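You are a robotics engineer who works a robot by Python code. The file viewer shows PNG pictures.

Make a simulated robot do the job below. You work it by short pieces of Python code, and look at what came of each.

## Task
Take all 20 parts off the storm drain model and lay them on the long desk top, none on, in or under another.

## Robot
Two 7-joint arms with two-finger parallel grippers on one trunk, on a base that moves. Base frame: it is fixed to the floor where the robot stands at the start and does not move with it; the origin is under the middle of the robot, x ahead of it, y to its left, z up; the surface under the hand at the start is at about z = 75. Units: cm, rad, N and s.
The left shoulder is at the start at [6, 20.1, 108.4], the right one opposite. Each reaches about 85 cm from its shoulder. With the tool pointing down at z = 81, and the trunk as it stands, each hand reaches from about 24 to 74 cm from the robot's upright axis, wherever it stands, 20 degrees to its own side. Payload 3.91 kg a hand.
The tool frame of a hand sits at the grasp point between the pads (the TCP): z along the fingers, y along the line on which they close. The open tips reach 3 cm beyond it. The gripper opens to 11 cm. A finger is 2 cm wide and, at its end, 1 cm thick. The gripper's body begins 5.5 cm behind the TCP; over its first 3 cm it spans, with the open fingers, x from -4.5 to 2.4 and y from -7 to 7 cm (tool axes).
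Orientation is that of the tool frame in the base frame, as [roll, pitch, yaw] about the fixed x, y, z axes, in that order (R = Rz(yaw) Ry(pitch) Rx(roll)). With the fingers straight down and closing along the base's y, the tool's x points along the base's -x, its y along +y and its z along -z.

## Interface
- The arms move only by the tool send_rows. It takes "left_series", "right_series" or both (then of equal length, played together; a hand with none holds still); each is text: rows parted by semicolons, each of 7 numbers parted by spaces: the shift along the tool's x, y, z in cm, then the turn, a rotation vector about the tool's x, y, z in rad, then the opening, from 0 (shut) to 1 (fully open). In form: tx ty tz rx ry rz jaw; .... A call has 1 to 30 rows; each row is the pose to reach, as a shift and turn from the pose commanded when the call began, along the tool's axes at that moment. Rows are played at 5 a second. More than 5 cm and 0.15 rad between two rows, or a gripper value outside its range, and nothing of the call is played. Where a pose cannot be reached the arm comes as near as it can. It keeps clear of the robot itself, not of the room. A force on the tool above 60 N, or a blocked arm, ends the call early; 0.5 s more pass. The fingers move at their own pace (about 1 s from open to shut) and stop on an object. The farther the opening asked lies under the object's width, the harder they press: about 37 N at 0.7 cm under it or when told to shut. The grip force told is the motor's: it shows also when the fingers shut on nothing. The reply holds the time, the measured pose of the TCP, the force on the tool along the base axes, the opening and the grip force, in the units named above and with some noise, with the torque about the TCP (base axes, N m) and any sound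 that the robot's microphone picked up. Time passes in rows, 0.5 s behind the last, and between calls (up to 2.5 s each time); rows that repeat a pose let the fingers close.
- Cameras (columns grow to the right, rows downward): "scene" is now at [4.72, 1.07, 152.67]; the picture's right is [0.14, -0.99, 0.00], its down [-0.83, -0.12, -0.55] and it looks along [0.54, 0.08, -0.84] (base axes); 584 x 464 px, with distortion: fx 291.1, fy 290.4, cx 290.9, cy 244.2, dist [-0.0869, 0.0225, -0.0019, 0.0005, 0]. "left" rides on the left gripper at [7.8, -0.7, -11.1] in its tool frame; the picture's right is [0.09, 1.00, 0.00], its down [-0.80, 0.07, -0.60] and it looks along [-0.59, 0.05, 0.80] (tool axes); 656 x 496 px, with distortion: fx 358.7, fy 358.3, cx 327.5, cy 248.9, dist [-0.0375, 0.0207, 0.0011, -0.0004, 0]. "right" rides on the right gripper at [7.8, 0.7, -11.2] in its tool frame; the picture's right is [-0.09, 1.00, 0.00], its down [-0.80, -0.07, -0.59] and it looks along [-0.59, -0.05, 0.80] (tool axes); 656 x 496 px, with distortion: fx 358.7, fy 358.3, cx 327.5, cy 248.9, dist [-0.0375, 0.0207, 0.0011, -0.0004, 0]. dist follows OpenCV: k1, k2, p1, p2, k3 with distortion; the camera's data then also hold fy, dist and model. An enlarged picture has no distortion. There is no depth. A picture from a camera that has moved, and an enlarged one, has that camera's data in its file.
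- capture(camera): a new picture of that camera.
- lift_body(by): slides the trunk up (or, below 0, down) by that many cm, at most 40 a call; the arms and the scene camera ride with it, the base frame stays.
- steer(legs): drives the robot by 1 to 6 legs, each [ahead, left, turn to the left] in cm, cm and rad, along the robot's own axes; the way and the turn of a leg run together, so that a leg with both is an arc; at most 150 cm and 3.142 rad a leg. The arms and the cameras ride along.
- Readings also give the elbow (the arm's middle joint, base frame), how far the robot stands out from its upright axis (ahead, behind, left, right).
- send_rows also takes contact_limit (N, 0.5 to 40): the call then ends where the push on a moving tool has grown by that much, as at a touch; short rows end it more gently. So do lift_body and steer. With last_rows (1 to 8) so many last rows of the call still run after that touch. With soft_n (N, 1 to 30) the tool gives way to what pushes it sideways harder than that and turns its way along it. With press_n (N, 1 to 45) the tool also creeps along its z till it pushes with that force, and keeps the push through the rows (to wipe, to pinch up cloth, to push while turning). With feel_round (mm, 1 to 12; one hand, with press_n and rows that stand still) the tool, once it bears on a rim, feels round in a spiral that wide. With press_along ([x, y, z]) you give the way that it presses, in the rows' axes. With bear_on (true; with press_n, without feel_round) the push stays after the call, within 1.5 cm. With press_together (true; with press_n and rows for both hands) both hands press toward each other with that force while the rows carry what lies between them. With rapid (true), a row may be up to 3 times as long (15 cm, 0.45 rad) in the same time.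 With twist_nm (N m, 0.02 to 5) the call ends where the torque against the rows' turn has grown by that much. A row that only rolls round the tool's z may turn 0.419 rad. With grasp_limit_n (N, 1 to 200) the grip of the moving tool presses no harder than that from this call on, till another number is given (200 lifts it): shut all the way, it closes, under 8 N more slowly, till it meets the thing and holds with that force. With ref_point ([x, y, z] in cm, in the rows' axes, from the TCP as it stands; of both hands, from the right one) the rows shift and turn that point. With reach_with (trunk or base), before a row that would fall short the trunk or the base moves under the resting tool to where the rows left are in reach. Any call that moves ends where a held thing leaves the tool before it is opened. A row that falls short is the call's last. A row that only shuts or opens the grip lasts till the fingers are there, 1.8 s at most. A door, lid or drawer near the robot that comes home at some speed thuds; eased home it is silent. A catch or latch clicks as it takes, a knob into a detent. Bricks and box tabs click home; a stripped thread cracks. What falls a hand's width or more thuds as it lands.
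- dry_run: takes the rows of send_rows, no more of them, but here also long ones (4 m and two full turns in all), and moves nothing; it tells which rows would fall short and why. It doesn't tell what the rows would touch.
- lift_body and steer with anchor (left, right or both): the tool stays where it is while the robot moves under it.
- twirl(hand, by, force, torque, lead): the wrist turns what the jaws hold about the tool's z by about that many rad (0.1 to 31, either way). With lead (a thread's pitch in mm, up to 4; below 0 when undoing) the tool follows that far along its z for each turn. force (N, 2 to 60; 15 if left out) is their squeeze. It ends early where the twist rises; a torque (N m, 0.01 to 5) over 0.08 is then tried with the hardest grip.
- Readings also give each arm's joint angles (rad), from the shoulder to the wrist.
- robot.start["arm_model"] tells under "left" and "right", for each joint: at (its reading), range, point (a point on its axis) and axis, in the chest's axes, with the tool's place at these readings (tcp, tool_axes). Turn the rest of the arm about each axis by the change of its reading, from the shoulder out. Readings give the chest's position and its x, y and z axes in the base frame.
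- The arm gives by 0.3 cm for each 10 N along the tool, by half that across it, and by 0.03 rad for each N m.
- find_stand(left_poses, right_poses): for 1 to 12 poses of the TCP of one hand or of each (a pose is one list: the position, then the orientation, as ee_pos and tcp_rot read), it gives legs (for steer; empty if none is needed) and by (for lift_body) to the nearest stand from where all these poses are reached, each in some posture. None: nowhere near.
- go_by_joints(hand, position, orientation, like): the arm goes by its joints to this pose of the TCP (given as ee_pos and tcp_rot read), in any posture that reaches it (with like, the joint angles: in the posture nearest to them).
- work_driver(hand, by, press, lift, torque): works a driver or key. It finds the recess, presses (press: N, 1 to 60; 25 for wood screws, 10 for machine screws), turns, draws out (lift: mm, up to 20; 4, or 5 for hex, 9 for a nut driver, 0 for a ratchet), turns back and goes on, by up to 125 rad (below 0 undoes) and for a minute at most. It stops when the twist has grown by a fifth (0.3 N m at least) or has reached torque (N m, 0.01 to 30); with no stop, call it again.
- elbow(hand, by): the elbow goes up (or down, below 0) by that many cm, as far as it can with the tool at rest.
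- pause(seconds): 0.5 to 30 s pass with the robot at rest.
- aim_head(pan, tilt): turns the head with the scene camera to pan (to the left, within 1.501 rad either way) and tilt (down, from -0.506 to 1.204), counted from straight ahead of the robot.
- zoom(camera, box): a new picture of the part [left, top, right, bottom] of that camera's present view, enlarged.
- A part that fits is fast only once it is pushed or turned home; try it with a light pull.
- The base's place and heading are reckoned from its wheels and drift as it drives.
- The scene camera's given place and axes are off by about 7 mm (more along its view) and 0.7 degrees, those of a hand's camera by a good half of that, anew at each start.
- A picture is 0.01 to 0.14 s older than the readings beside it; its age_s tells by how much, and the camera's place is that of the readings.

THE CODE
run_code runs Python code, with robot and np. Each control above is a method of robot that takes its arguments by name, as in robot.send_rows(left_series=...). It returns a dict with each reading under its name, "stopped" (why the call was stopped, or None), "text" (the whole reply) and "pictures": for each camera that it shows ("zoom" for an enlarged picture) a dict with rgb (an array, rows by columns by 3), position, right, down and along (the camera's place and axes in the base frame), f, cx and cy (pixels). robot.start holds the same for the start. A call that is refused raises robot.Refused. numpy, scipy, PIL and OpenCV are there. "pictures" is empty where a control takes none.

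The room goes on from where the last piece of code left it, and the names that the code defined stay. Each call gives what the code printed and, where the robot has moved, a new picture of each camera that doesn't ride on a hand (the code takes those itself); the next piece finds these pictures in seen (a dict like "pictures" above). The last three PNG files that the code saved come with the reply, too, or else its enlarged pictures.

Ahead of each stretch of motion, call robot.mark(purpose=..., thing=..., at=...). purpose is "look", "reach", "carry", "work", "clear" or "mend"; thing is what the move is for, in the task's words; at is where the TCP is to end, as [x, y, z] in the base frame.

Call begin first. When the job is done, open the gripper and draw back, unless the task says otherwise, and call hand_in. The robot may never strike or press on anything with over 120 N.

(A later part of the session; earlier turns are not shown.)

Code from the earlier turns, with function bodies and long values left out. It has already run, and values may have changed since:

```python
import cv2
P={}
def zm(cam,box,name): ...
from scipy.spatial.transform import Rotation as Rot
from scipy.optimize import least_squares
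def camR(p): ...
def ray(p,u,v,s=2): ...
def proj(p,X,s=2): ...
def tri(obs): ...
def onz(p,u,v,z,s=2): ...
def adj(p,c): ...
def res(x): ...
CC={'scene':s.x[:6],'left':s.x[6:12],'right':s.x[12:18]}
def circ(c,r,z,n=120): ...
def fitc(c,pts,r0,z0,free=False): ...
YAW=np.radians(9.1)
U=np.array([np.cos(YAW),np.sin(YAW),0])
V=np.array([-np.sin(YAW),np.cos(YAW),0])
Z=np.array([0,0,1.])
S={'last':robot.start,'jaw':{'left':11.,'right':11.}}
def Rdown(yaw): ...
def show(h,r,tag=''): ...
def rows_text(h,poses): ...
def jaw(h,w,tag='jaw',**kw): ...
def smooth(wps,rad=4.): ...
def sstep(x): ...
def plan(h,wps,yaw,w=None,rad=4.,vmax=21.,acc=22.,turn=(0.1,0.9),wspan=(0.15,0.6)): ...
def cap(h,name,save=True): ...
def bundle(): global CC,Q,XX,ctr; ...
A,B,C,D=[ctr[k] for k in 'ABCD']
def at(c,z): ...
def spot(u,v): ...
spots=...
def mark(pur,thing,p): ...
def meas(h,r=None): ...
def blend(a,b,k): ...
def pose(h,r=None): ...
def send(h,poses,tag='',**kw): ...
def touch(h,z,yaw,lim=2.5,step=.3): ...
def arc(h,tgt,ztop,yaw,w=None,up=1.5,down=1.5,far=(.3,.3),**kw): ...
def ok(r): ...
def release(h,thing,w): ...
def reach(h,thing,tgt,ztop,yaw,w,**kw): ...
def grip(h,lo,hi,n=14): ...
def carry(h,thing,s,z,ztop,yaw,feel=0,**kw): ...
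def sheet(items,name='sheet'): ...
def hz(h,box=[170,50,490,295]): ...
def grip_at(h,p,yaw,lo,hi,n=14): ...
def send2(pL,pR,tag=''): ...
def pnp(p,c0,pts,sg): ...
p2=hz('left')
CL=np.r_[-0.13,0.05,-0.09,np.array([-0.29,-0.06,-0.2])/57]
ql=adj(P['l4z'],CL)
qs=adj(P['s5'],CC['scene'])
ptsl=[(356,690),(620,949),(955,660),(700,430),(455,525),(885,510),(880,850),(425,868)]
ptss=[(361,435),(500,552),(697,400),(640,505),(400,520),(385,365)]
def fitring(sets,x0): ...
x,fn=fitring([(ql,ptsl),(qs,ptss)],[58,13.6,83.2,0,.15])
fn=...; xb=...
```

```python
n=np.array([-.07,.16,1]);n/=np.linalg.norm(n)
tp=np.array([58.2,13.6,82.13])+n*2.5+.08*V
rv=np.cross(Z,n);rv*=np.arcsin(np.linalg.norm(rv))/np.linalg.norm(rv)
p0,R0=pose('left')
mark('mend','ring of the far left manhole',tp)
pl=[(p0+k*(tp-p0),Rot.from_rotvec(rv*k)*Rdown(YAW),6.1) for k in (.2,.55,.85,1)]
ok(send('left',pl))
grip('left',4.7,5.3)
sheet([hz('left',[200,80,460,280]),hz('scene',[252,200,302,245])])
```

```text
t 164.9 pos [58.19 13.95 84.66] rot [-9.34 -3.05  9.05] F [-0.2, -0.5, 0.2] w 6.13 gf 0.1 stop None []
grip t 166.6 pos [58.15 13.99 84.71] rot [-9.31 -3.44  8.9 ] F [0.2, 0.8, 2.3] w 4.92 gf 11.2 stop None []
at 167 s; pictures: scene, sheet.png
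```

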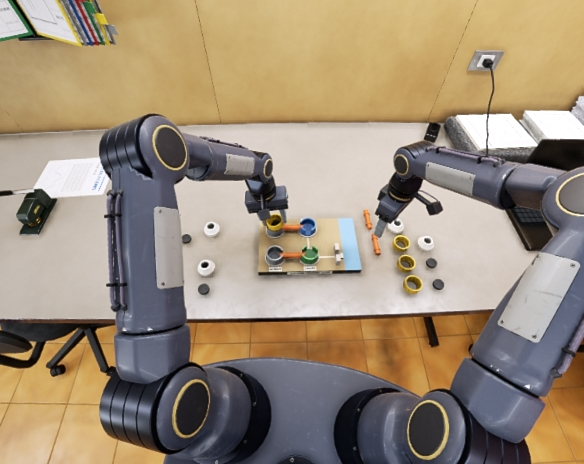

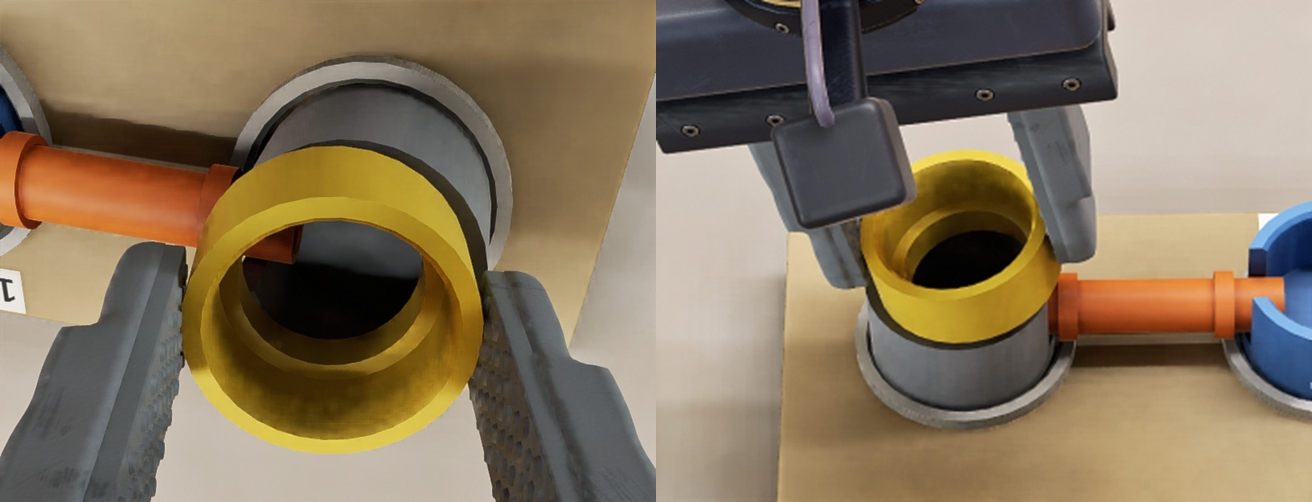

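```python
r=carry('left','ring of the far left manhole',spots['ringC'],79.5,89,YAW,feel=.8,down=2.5,far=(.3,.35))
sheet([hz('left'),hz('right',[0,0,656,496])])
zm('scene',[255,200,355,280],'s6')
```

```text
carry t 170.0 pos [49.81 33.02 80.21] rot [ 0.16 -0.1   8.91] F [-0.1, -0.6, 0.4] w 4.92 gf 11.0 stop None []
touch t 171.4 pos [49.79 33.09 79.27] rot [-0.1   0.11  8.86] F [0.0, -0.4, -0.2] w 4.92 gf 11.2 stop stopped in row 5 (left hand): the force on the tool changed by as much as was asked; the commanded pose now lies on the row's line, as far along as the tool got []
s6 {'position': array([  4.82,   1.08, 152.67]), 'right': array([ 0.14, -0.99, -0.  ]), 'down': array([-0.83, -0.12, -0.55]), 'along': array([ 0.54,  0.08, -0.84]), 'f': 1668.6, 'cx': 210.4, 'cy': 255.0, 'age_s': 0.128} (462, 584, 3)
at 171 s; pictures: scene, sheet.png, s6.png
```

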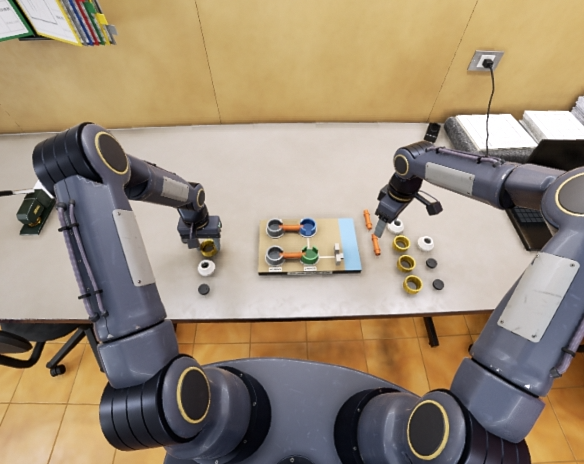

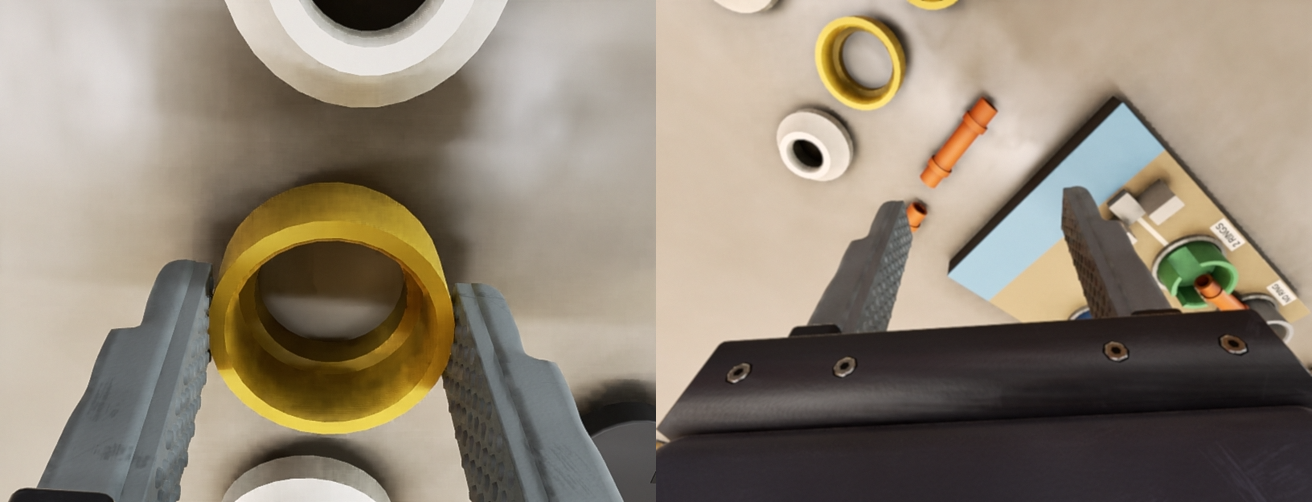

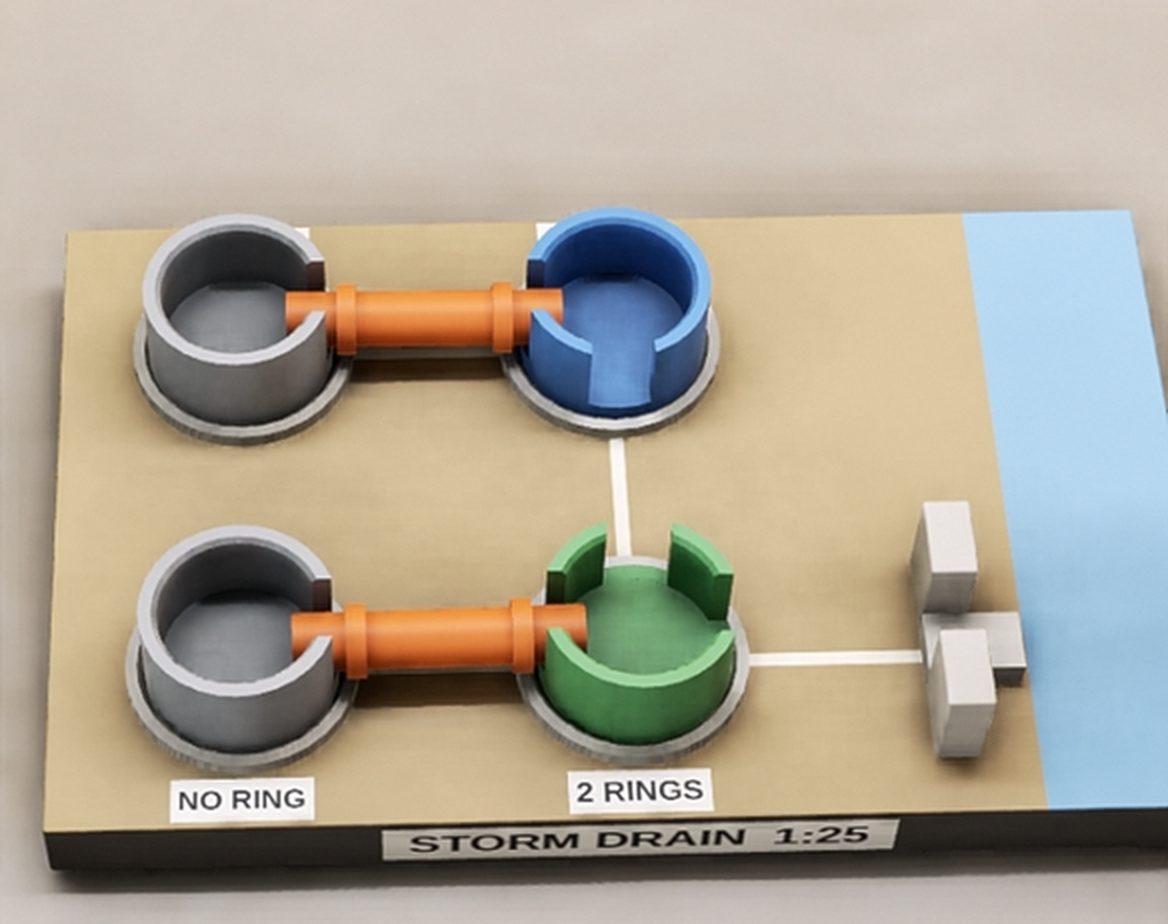

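```python
release('left','ring of the far left manhole',6.6)
p1=hz('left',[100,0,556,345])
YP=np.radians(-81.2)
pCD=np.array([58.68,8.7,81.85])
reach('left','pipe between the far bases',pCD,88.,YP,3.4,up=3,down=3,far=(.35,.25))
sheet([p1,hz('left'),hz('scene',[255,200,355,280])])
```

```text
open t 172.2 pos [49.84 33.12 79.3 ] rot [-0.07 -0.29  8.91] F [0.9, 0.5, -0.2] w 6.65 gf 0.1 stop None []
reach t 176.8 pos [58.66  8.79 81.95] rot [ -0.04  -0.29 -80.88] F [0.6, -0.4, 0.3] w 3.54 gf 0.1 stop None []
at 177 s; pictures: scene, sheet.png
```

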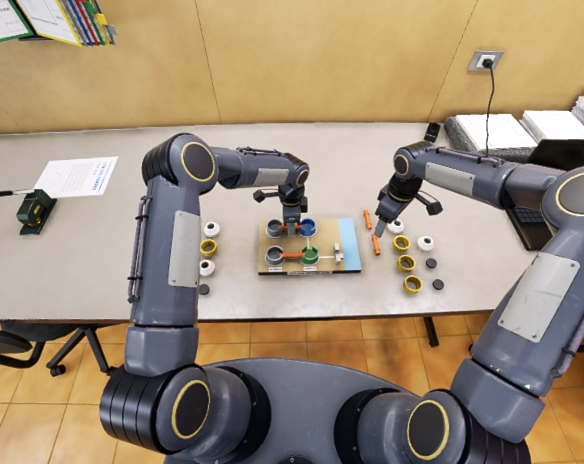

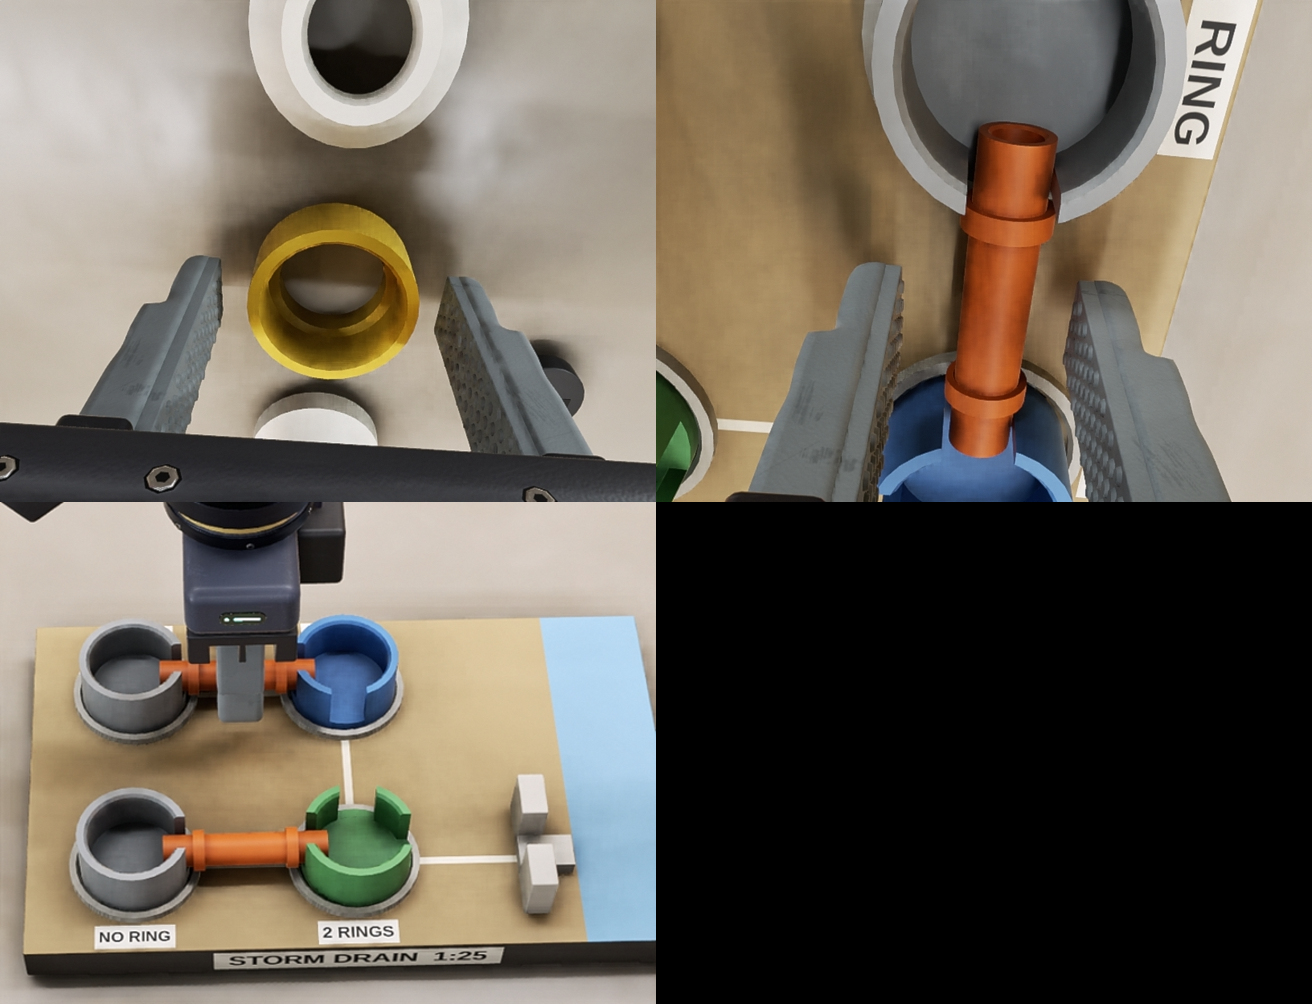

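```python
grip_at('left',pose('left')[0]+.2*U+.08*V-.12*Z,YP,1.2,1.7)
p1=hz('left')
r=carry('left','pipe between the far bases',spots['pipeCD'],78.7,88,YP,feel=.7,up=3,down=3,far=(.3,.3))
assert 78.3<r['left_ee_pos'][2]<79.05
p2=hz('left')
release('left','pipe between the far bases',3.4)
p3=hz('left',[100,0,556,345])
YP2=np.radians(-80.6)
pAB=np.array([48.9,7.12,81.78])
reach('left','pipe between the near bases',pAB,87.5,YP2,3.4,up=3,down=3,far=(.3,.22))
sheet([p1,p2,p3,hz('left')])
```

```text
grip t 179.3 pos [58.82  8.87 81.98] rot [  0.16   0.03 -81.51] F [0.0, -0.2, -1.1] w 1.42 gf 11.0 stop None []
carry t 181.9 pos [61.59 26.   80.33] rot [  0.12  -0.02 -81.16] F [0.1, 0.1, 0.5] w 0.0 gf 7.9 stop stopped in row 11 (left hand): the held thing left the tool; the commanded pose is now the measured one []
Traceback (most recent call last):
  File "code33", line 3, in <module>
    r=carry('left','pipe between the far bases',spots['pipeCD'],78.7,88,YP,feel=.7,up=3,down=3,far=(.3,.3))
  File "code12", line 7, in carry
    w0=S['last'][h+'_grip_width'];r=ok(send(h,pl,'carry'));assert abs(r[h+'_grip_width']-w0)<.2
                                    ~~^^^^^^^^^^^^^^^^^^^^
  File "code11", line 5, in ok
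    assert not r['stopped'],r['stopped'];return r
           ^^^^^^^^^^^^^^^^
AssertionError: stopped in row 11 (left hand): the held thing left the tool; the commanded pose is now the measured one
at 182 s; pictures: scene, 213_zoom.png
```

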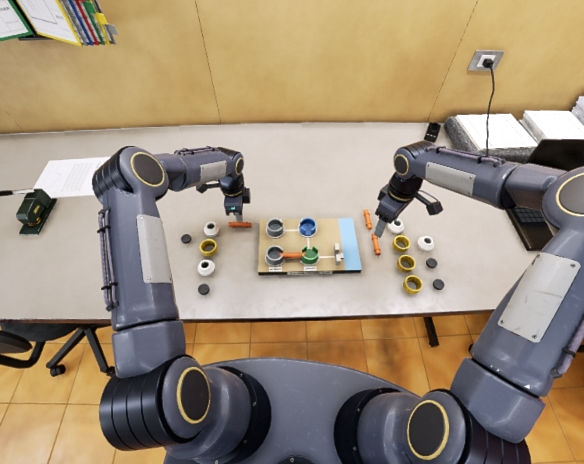

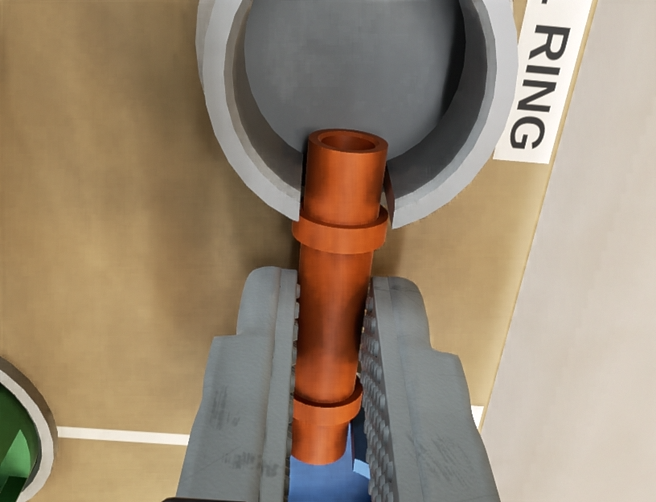

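```python
print(S['last']['text'])
cap('left','l5')
zm('scene',[195,190,335,290],'s7')
```

```text
clock: 181.9
left_ee_pos: [61.59, 26.0, 80.33]
left_tcp_rot: [3.14, -0.001, 1.725]
left_contact_force: [0.1, 0.1, 0.5]
left_ft_torque: [0.05, 0.02, 0.0]
left_grip_width: 0.0
left_grasp_force: 7.9
left_joint angles: [0.265, 1.164, 0.258, 1.065, -0.717, 0.991, -1.162]
left_elbow: [35.95, 32.33, 118.2]
right_ee_pos: [56.07, -17.53, 90.9]
right_tcp_rot: [3.141, 0.0, -2.2]
right_contact_force: [0.2, -0.3, -0.2]
right_ft_torque: [-0.01, 0.01, 0.02]
right_grip_width: 6.64
right_grasp_force: 0.0
right_joint angles: [0.222, 0.92, 0.487, 1.395, -0.84, 1.107, -0.37]
right_elbow: [32.02, -32.53, 125.62]
left joints allow a turn about the tool's z of: [1.92, -4.887]
trunk travel left (down, up): [-52.7, 6.3]
robot x, y, heading: [0.05, -0.15, 0.002]
stands out: [67.5, 28.7, 39.8, 40.7]
chest position: [0.24, 0.0, 108.25]
chest axes: [[1.0, 0.0001, -0.0028], [-0.0001, 1.0, -0.0001], [0.0028, 0.0001, 1.0]]
head pan, tilt: [0.138, 0.986]
stopped in row 11 (left hand): the held thing left the tool; the commanded pose is now the measured one
s7 {'position': array([  4.86,   1.05, 152.59]), 'right': array([ 0.14, -0.99, -0.  ]), 'down': array([-0.83, -0.12, -0.55]), 'along': array([ 0.54,  0.08, -0.84]), 'f': 1201.7, 'cx': 400.9, 'cy': 248.1, 'age_s': 0.106} (462, 584, 3)
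at 182 s; pictures: l5.png, s7.png
```

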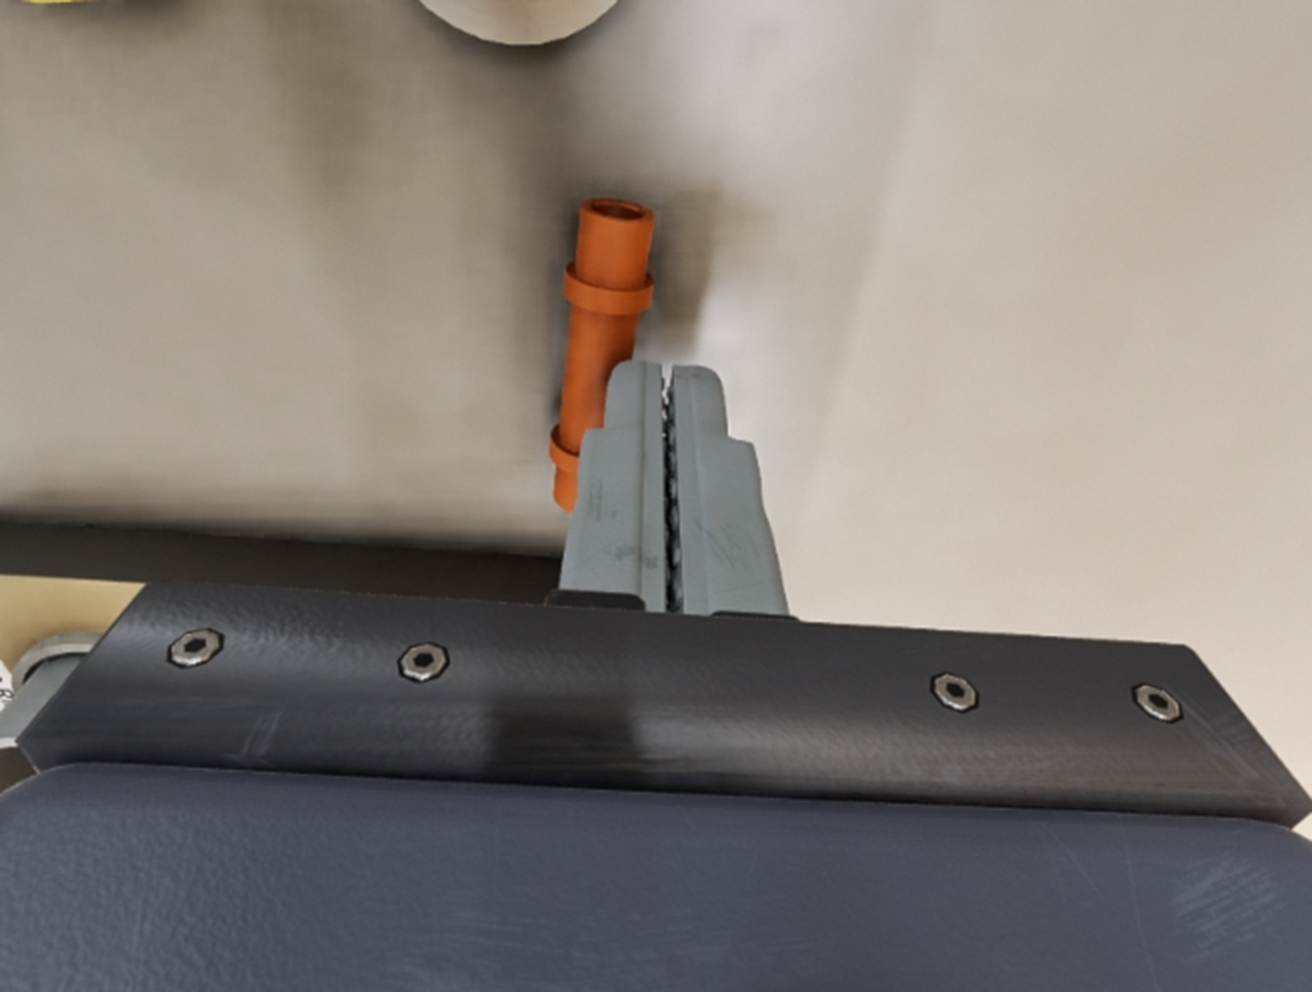

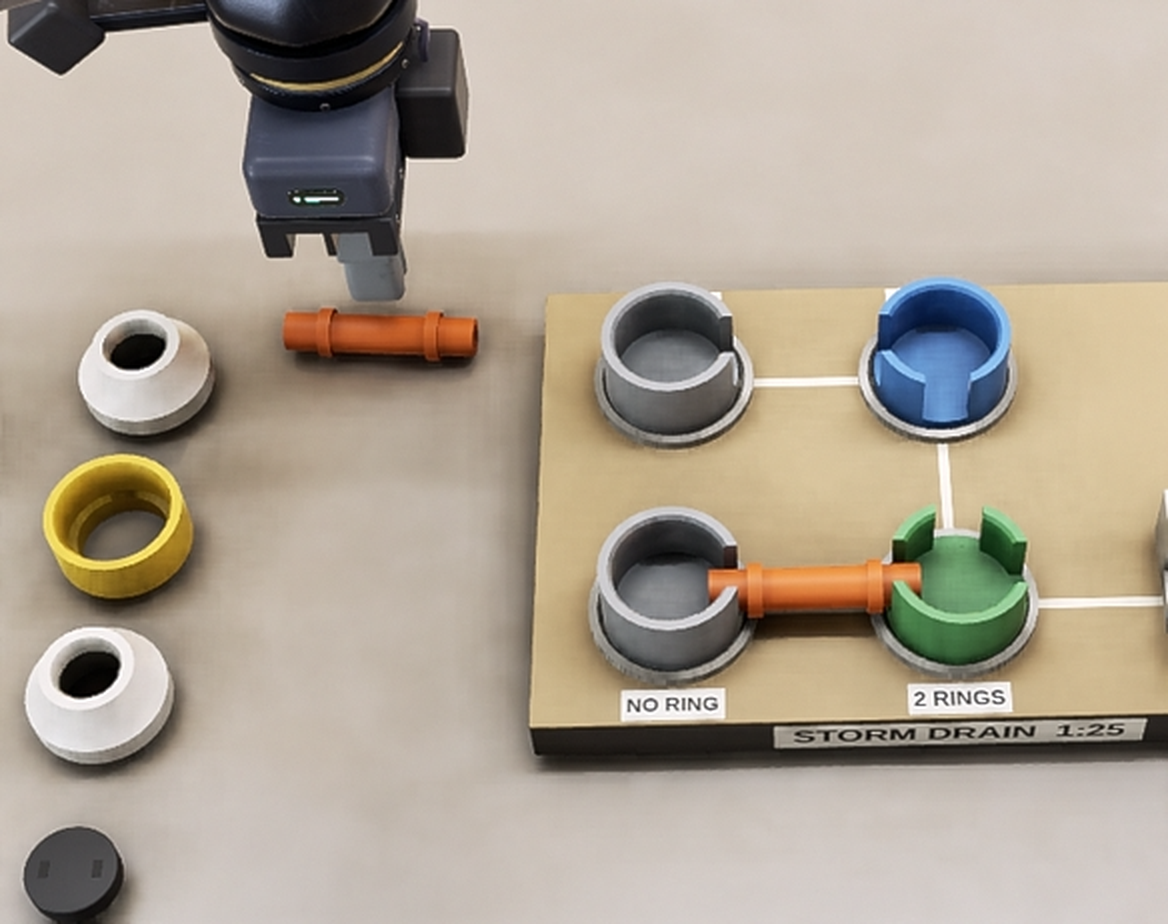

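```python
def pipe_in_hand_cam(h,z,corr):
    p=hz(h,[170,50,490,295]);q=adj(p,corr);hsv=cv2.cvtColor(p['rgb'],cv2.COLOR_RGB2HSV)
    return p,q
qs=adj(P['s7'],CC['scene'])
a,b=onz(qs,326,333,76.55),onz(qs,436,337,76.55);pc=(a+b)/2;print(pc,np.degrees(np.arctan2(*(a-b)[1::-1])))
ql=adj(P['l5'],CL);a,b=onz(ql,609,287,76.55),onz(ql,584,450,76.55);pc2=(a+b)/2;ang=np.arctan2(*(a-b)[1::-1]);print(pc2,np.degrees(ang),np.linalg.norm(a-b))
YM=np.radians(-82.3)
mark('mend','pipe between the far bases',at(pc2,78.45))
p0,R0=pose('left');t=at(pc2,81.2)
pl=[(at(p0,80.9),R0,0),(at(p0*.6+t*.4,81.3),Rdown(YM),1.8),(at(p0*.2+t*.8,81.3),Rdown(YM),3.5),(t,Rdown(YM),3.5)]
ok(send('left',pl))
zm('left',[170,50,490,295],'l6')
```

```text
[59.77 25.57 76.55] 94.90833645651028
[60.06 25.92 76.55] 93.1217826219869 4.215496810453949
 t 183.0 pos [59.97 25.87 81.26] rot [  0.08  -0.07 -82.2 ] F [0.5, 1.0, 0.2] w 3.52 gf 0.1 stop None []
l6 {'position': array([58.49, 33.46, 92.32]), 'right': array([0.97, 0.22, 0.  ]), 'down': array([ 0.18, -0.79,  0.59]), 'along': array([ 0.13, -0.58, -0.81]), 'f': 723.1, 'cx': 322.4, 'cy': 408.1, 'age_s': 0.103} (502, 656, 3)
at 183 s; pictures: scene, l6.png
```

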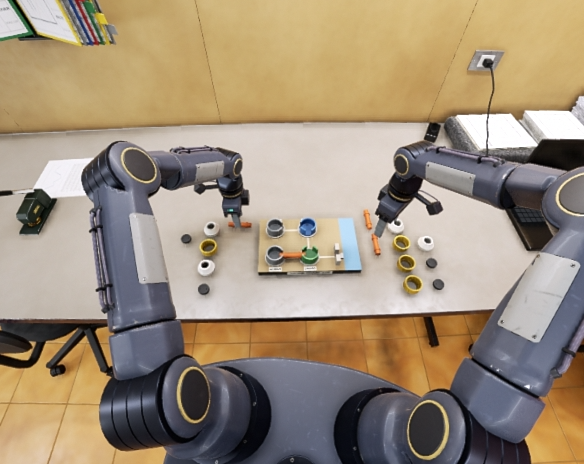

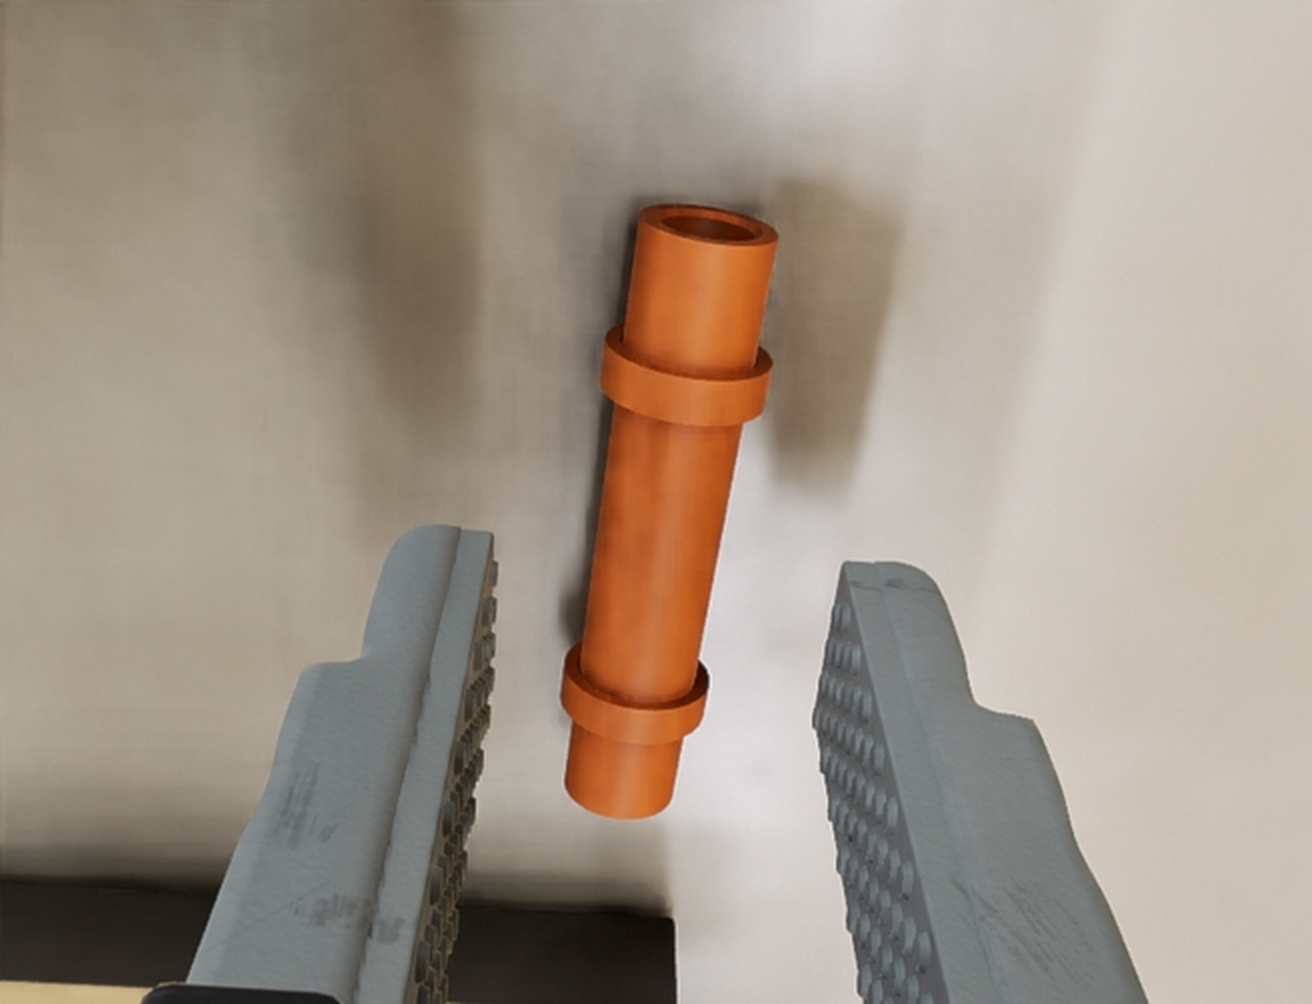

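```python
ql=adj(P['l6'],CL);a,b=onz(ql,687,369,76.55),onz(ql,635,685,76.55);pc2=(a+b)/2;ang=np.arctan2(*(a-b)[1::-1]);print(pc2,np.degrees(ang),np.linalg.norm(a-b))
YM=ang-np.pi
ok(send('left',plan('left',[at(pc2,78.45)],YM,acc=10)))
grip('left',1.2,1.7)
p1=hz('left')
s=spot(16,11.5)
mark('mend','pipe between the far bases',at(s,78.45))
ok(send('left',arc('left',at(s,79.1),80.6,YP,0,up=.5,down=.4,far=(.45,.45),acc=10),'carry'))
r=touch('left',77.8,YP)
sheet([p1,hz('left')])
```

```text
[60.22 26.22 76.55] 94.44805906095775 4.104580282735288
 t 184.5 pos [60.12 26.09 78.35] rot [ -0.02  -0.07 -85.52] F [0.2, 0.2, -0.9] w 3.52 gf 0.0 stop None []
grip t 186.8 pos [60.13 26.12 78.36] rot [ -0.02  -0.07 -85.52] F [-0.4, -0.2, 0.2] w 1.4 gf 11.1 stop None []
carry t 188.8 pos [62.12 25.91 79.17] rot [ -0.08   0.06 -81.16] F [-0.3, -0.5, 0.3] w 1.4 gf 10.7 stop None []
touch t 190.3 pos [62.11 25.93 78.42] rot [ -0.11  -0.07 -81.05] F [-0.6, -0.3, -0.2] w 1.4 gf 11.2 stop stopped in row 5 (left hand): the force on the tool changed by as much as was asked; the commanded pose now lies on the row's line, as far along as the tool got []
at 190 s; pictures: scene, sheet.png
```

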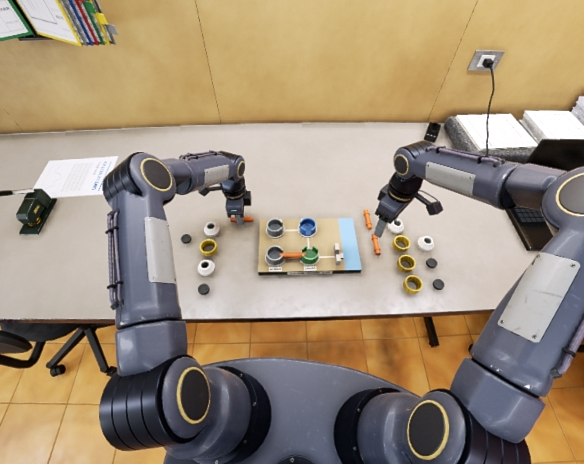

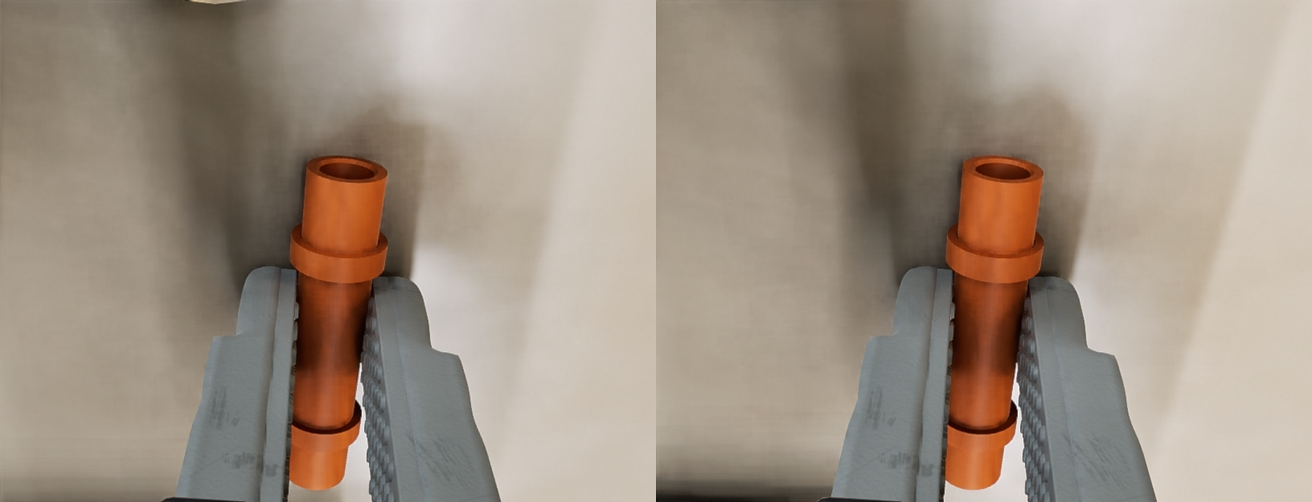

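```python
release('left','pipe between the far bases',3.4)
p3=hz('left',[100,0,556,345])
YP2=np.radians(-80.6)
pAB=np.array([48.88,7.12,81.42])
reach('left','pipe between the near bases',pAB,87.5,YP2,3.4,up=3,down=3,far=(.3,.22))
sheet([p3,hz('left'),hz('scene',[195,190,335,290])])
```

```text
open t 191.0 pos [62.11 25.93 78.43] rot [ -0.2    0.01 -81.05] F [-1.1, 0.2, -0.4] w 3.43 gf 0.1 stop None []
reach t 194.0 pos [49.02  7.01 81.47] rot [  0.09   0.25 -80.65] F [0.0, -0.2, -1.1] w 3.43 gf 0.0 stop None []
at 194 s; pictures: scene, sheet.png
```

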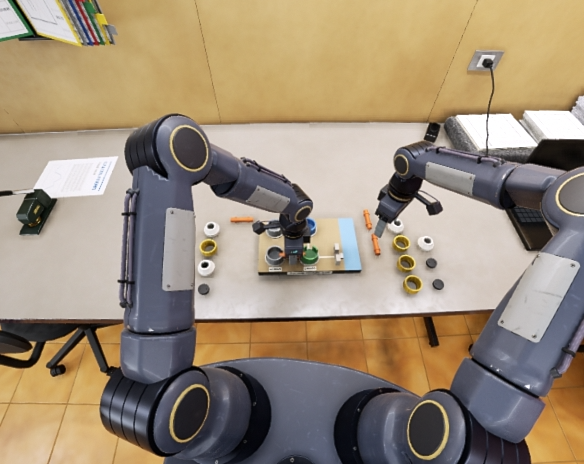

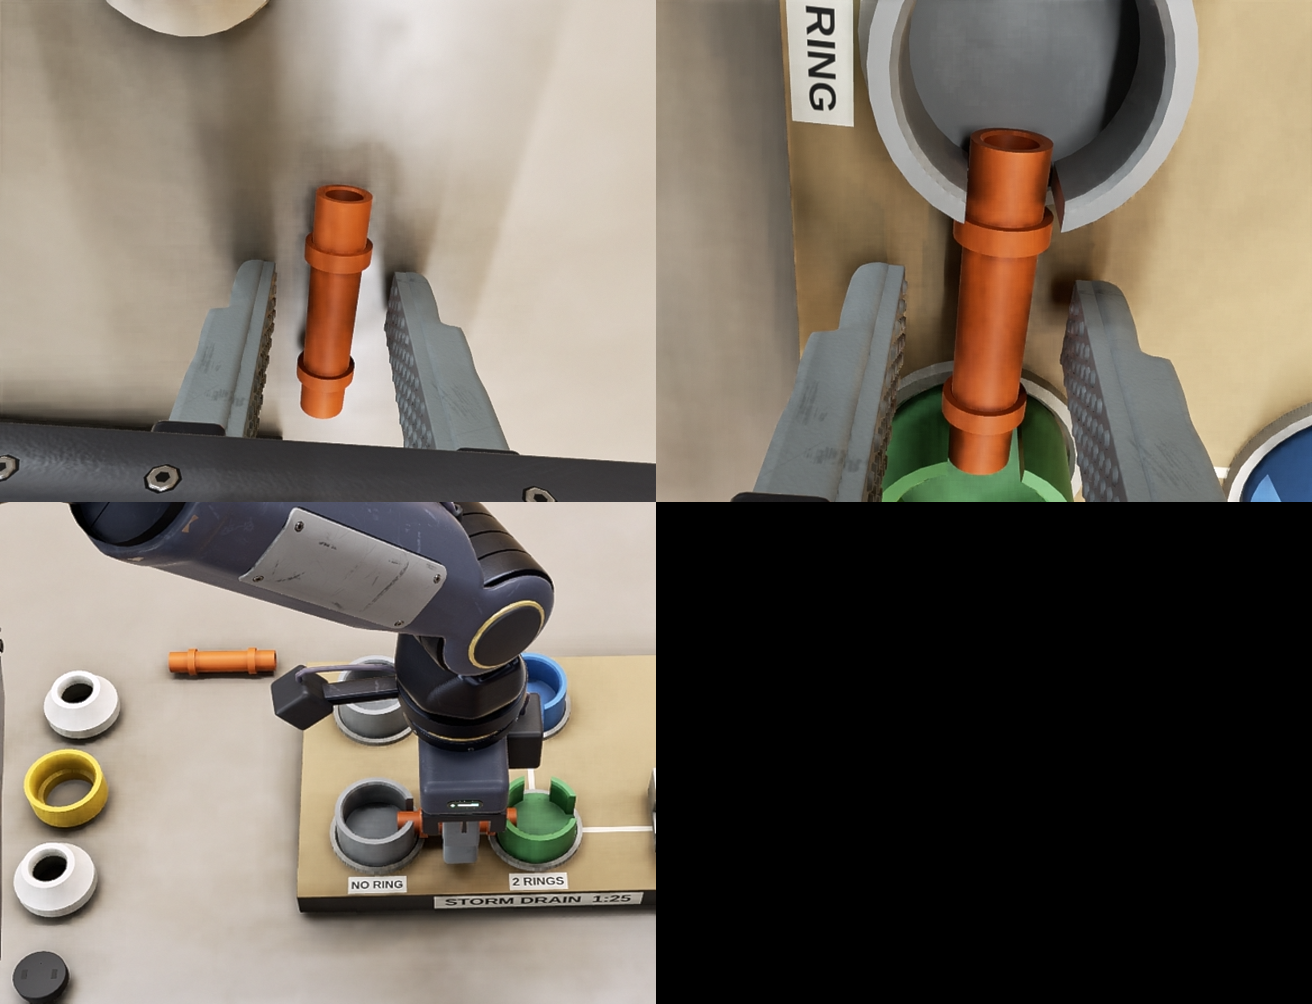

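```python
grip_at('left',pose('left')[0]+.13*U+.05*V,YP2,1.2,1.7)
p1=hz('left')
spots['pipeAB']=spot(10,11.5)
r=carry('left','pipe between the near bases',spots['pipeAB'],78.4,87.3,YP,feel=.7,up=3,down=3,far=(.3,.3),vmax=17,acc=16)
sheet([p1,hz('left')])
zm('scene',[255,200,355,280],'s8')
```

```text
grip t 196.3 pos [49.14  7.19 81.38] rot [  0.     0.16 -80.65] F [-0.8, 1.8, 1.3] w 1.43 gf 11.2 stop None []
carry t 199.4 pos [56.11 25.01 79.06] rot [  0.31  -0.18 -81.11] F [0.2, 0.4, -0.4] w 1.43 gf 10.9 stop None []
touch t 200.8 pos [56.16 24.93 78.46] rot [  0.26  -0.14 -81.11] F [0.5, 0.4, 0.2] w 1.43 gf 11.4 stop stopped in row 4 (left hand): the force on the tool changed by as much as was asked; the commanded pose now lies on the row's line, as far along as the tool got []
s8 {'position': array([  4.85,   1.05, 152.62]), 'right': array([ 0.14, -0.99, -0.  ]), 'down': array([-0.83, -0.12, -0.55]), 'along': array([ 0.54,  0.08, -0.84]), 'f': 1668.6, 'cx': 210.4, 'cy': 255.0, 'age_s': 0.13} (462, 584, 3)
at 201 s; pictures: scene, sheet.png, s8.png
```

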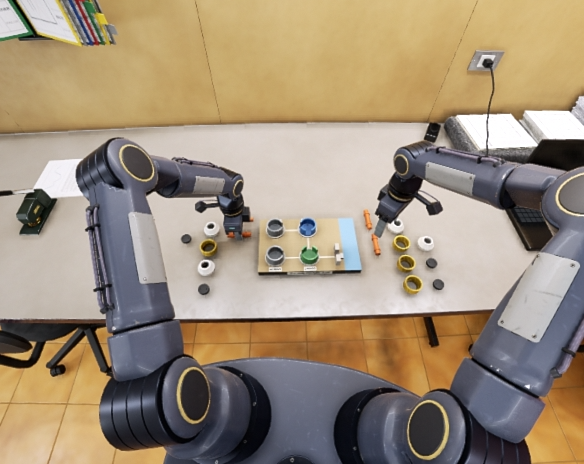

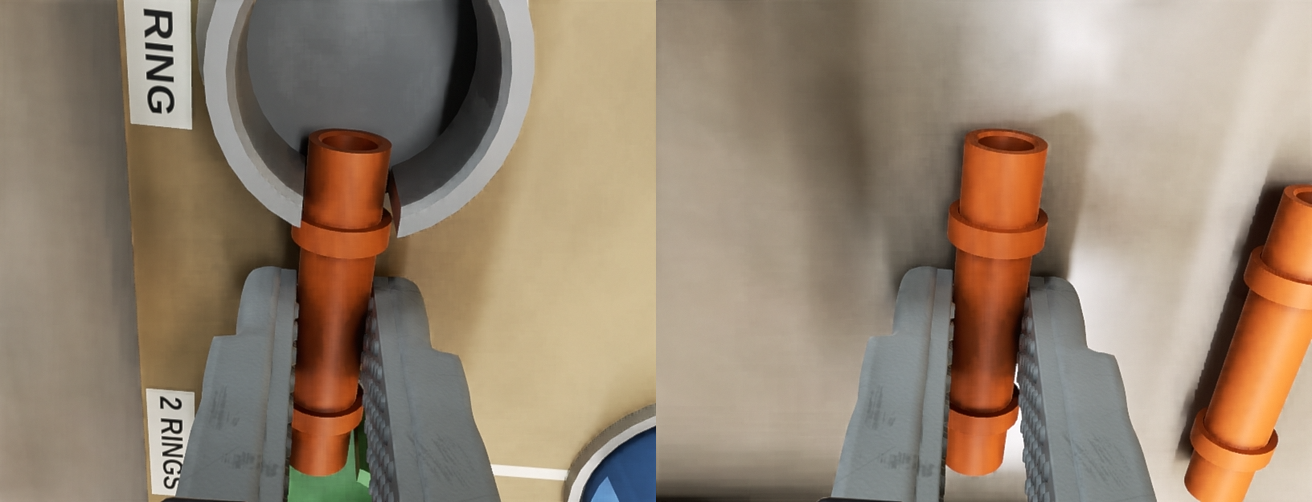

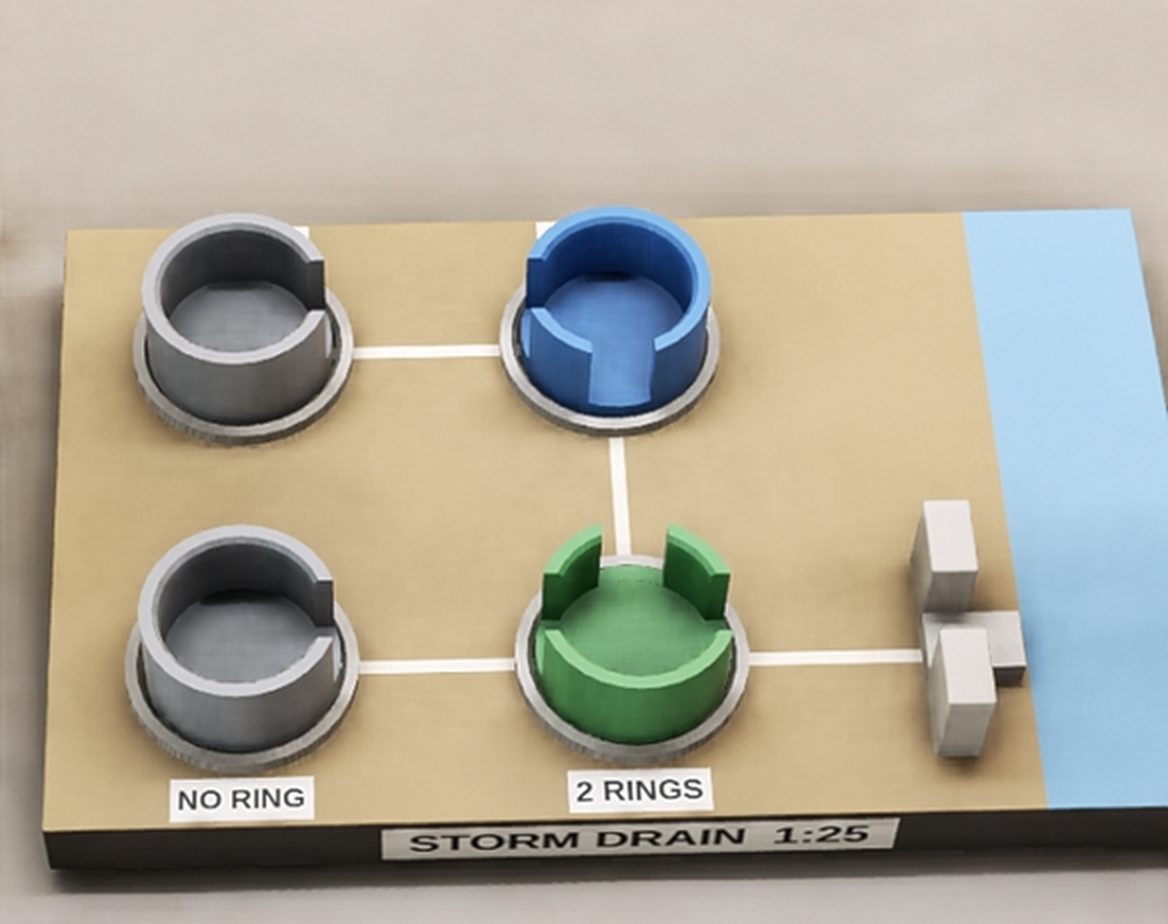

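```python
release('left','pipe between the near bases',3.4)
reach('left','far grey base',at(C,81.85)+.15*U+.05*V,87.,YP,6.6,up=3,down=3,far=(.3,.28))
sheet([hz('left'),hz('scene',[195,190,335,290])])
```

```text
open t 201.5 pos [56.15 24.93 78.48] rot [  0.04  -0.2  -81.11] F [-0.4, 0.4, 0.8] w 3.41 gf 0.1 stop None []
reach t 204.1 pos [57.9  13.63 81.75] rot [ -0.21   0.1  -81.28] F [-0.8, 0.5, -0.4] w 6.62 gf 0.1 stop None []
at 204 s; pictures: scene, sheet.png
```

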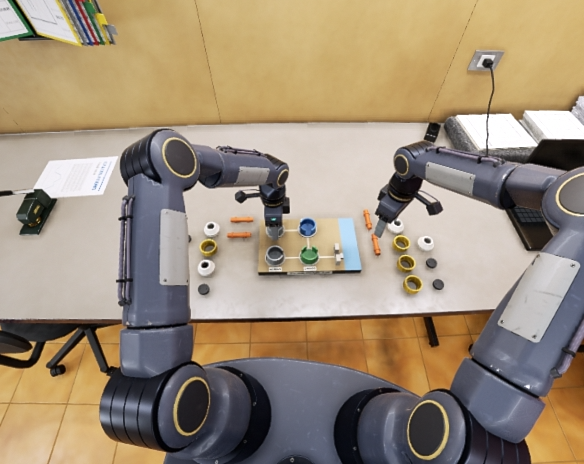

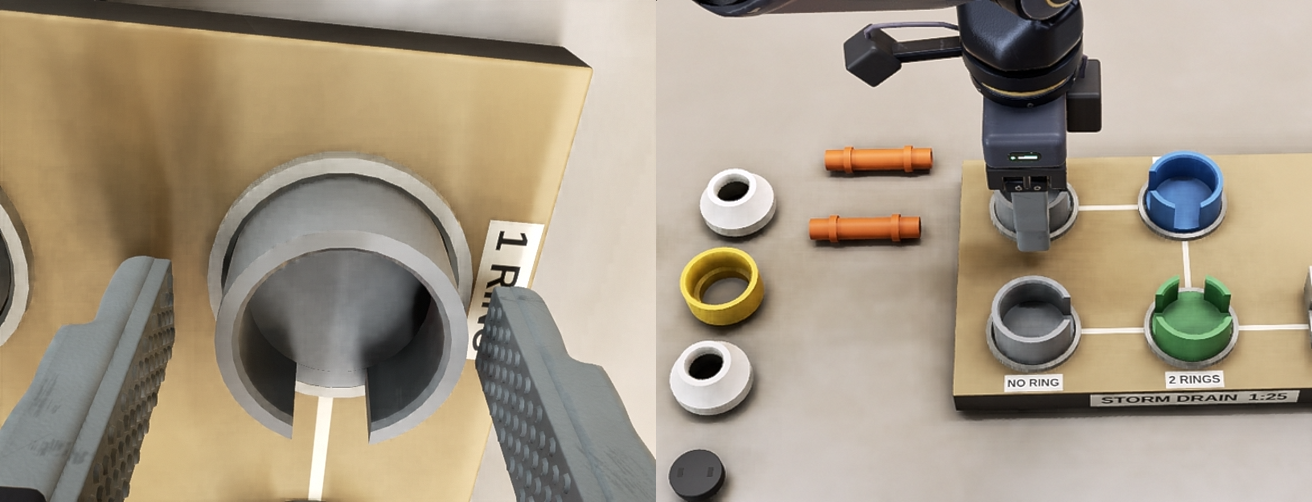

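```python
grip_at('left',pose('left')[0]+.22*U,YP,4.7,5.1)
p1=hz('left')
spots['baseC']=spot(1,11.5);spots['baseA']=spot(-7.7,11.5)
r=carry('left','far grey base',spots['baseC'],79.5,86,YP,feel=.7,up=1.8,down=2.5,far=(.3,.3))
assert 79.1<r['left_ee_pos'][2]<79.9
release('left','far grey base',6.6)
p2=hz('left',[100,0,556,345])
reach('left','near grey base',at(A,81.85)+.35*U+.05*V,87.,YP,6.6,up=3,down=3,far=(.3,.28))
sheet([p1,p2,hz('left'),hz('scene',[190,200,335,305])])
```

```text
grip t 206.2 pos [58.22 13.72 81.74] rot [  0.03  -0.11 -81.16] F [-1.2, -0.1, -0.3] w 4.92 gf 11.2 stop None []
carry t 208.7 pos [47.21 23.51 80.99] rot [ -0.36   0.31 -81.34] F [0.8, 0.5, 1.4] w 4.01 gf 0.6 stop stopped in row 10 (left hand): the held thing left the tool; the commanded pose is now the measured one []
Traceback (most recent call last):
  File "code40", line 4, in <module>
    r=carry('left','far grey base',spots['baseC'],79.5,86,YP,feel=.7,up=1.8,down=2.5,far=(.3,.3))
  File "code12", line 7, in carry
    w0=S['last'][h+'_grip_width'];r=ok(send(h,pl,'carry'));assert abs(r[h+'_grip_width']-w0)<.2
                                    ~~^^^^^^^^^^^^^^^^^^^^
  File "code11", line 5, in ok
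    assert not r['stopped'],r['stopped'];return r
           ^^^^^^^^^^^^^^^^
AssertionError: stopped in row 10 (left hand): the held thing left the tool; the commanded pose is now the measured one
at 209 s; pictures: scene, 251_zoom.png
```

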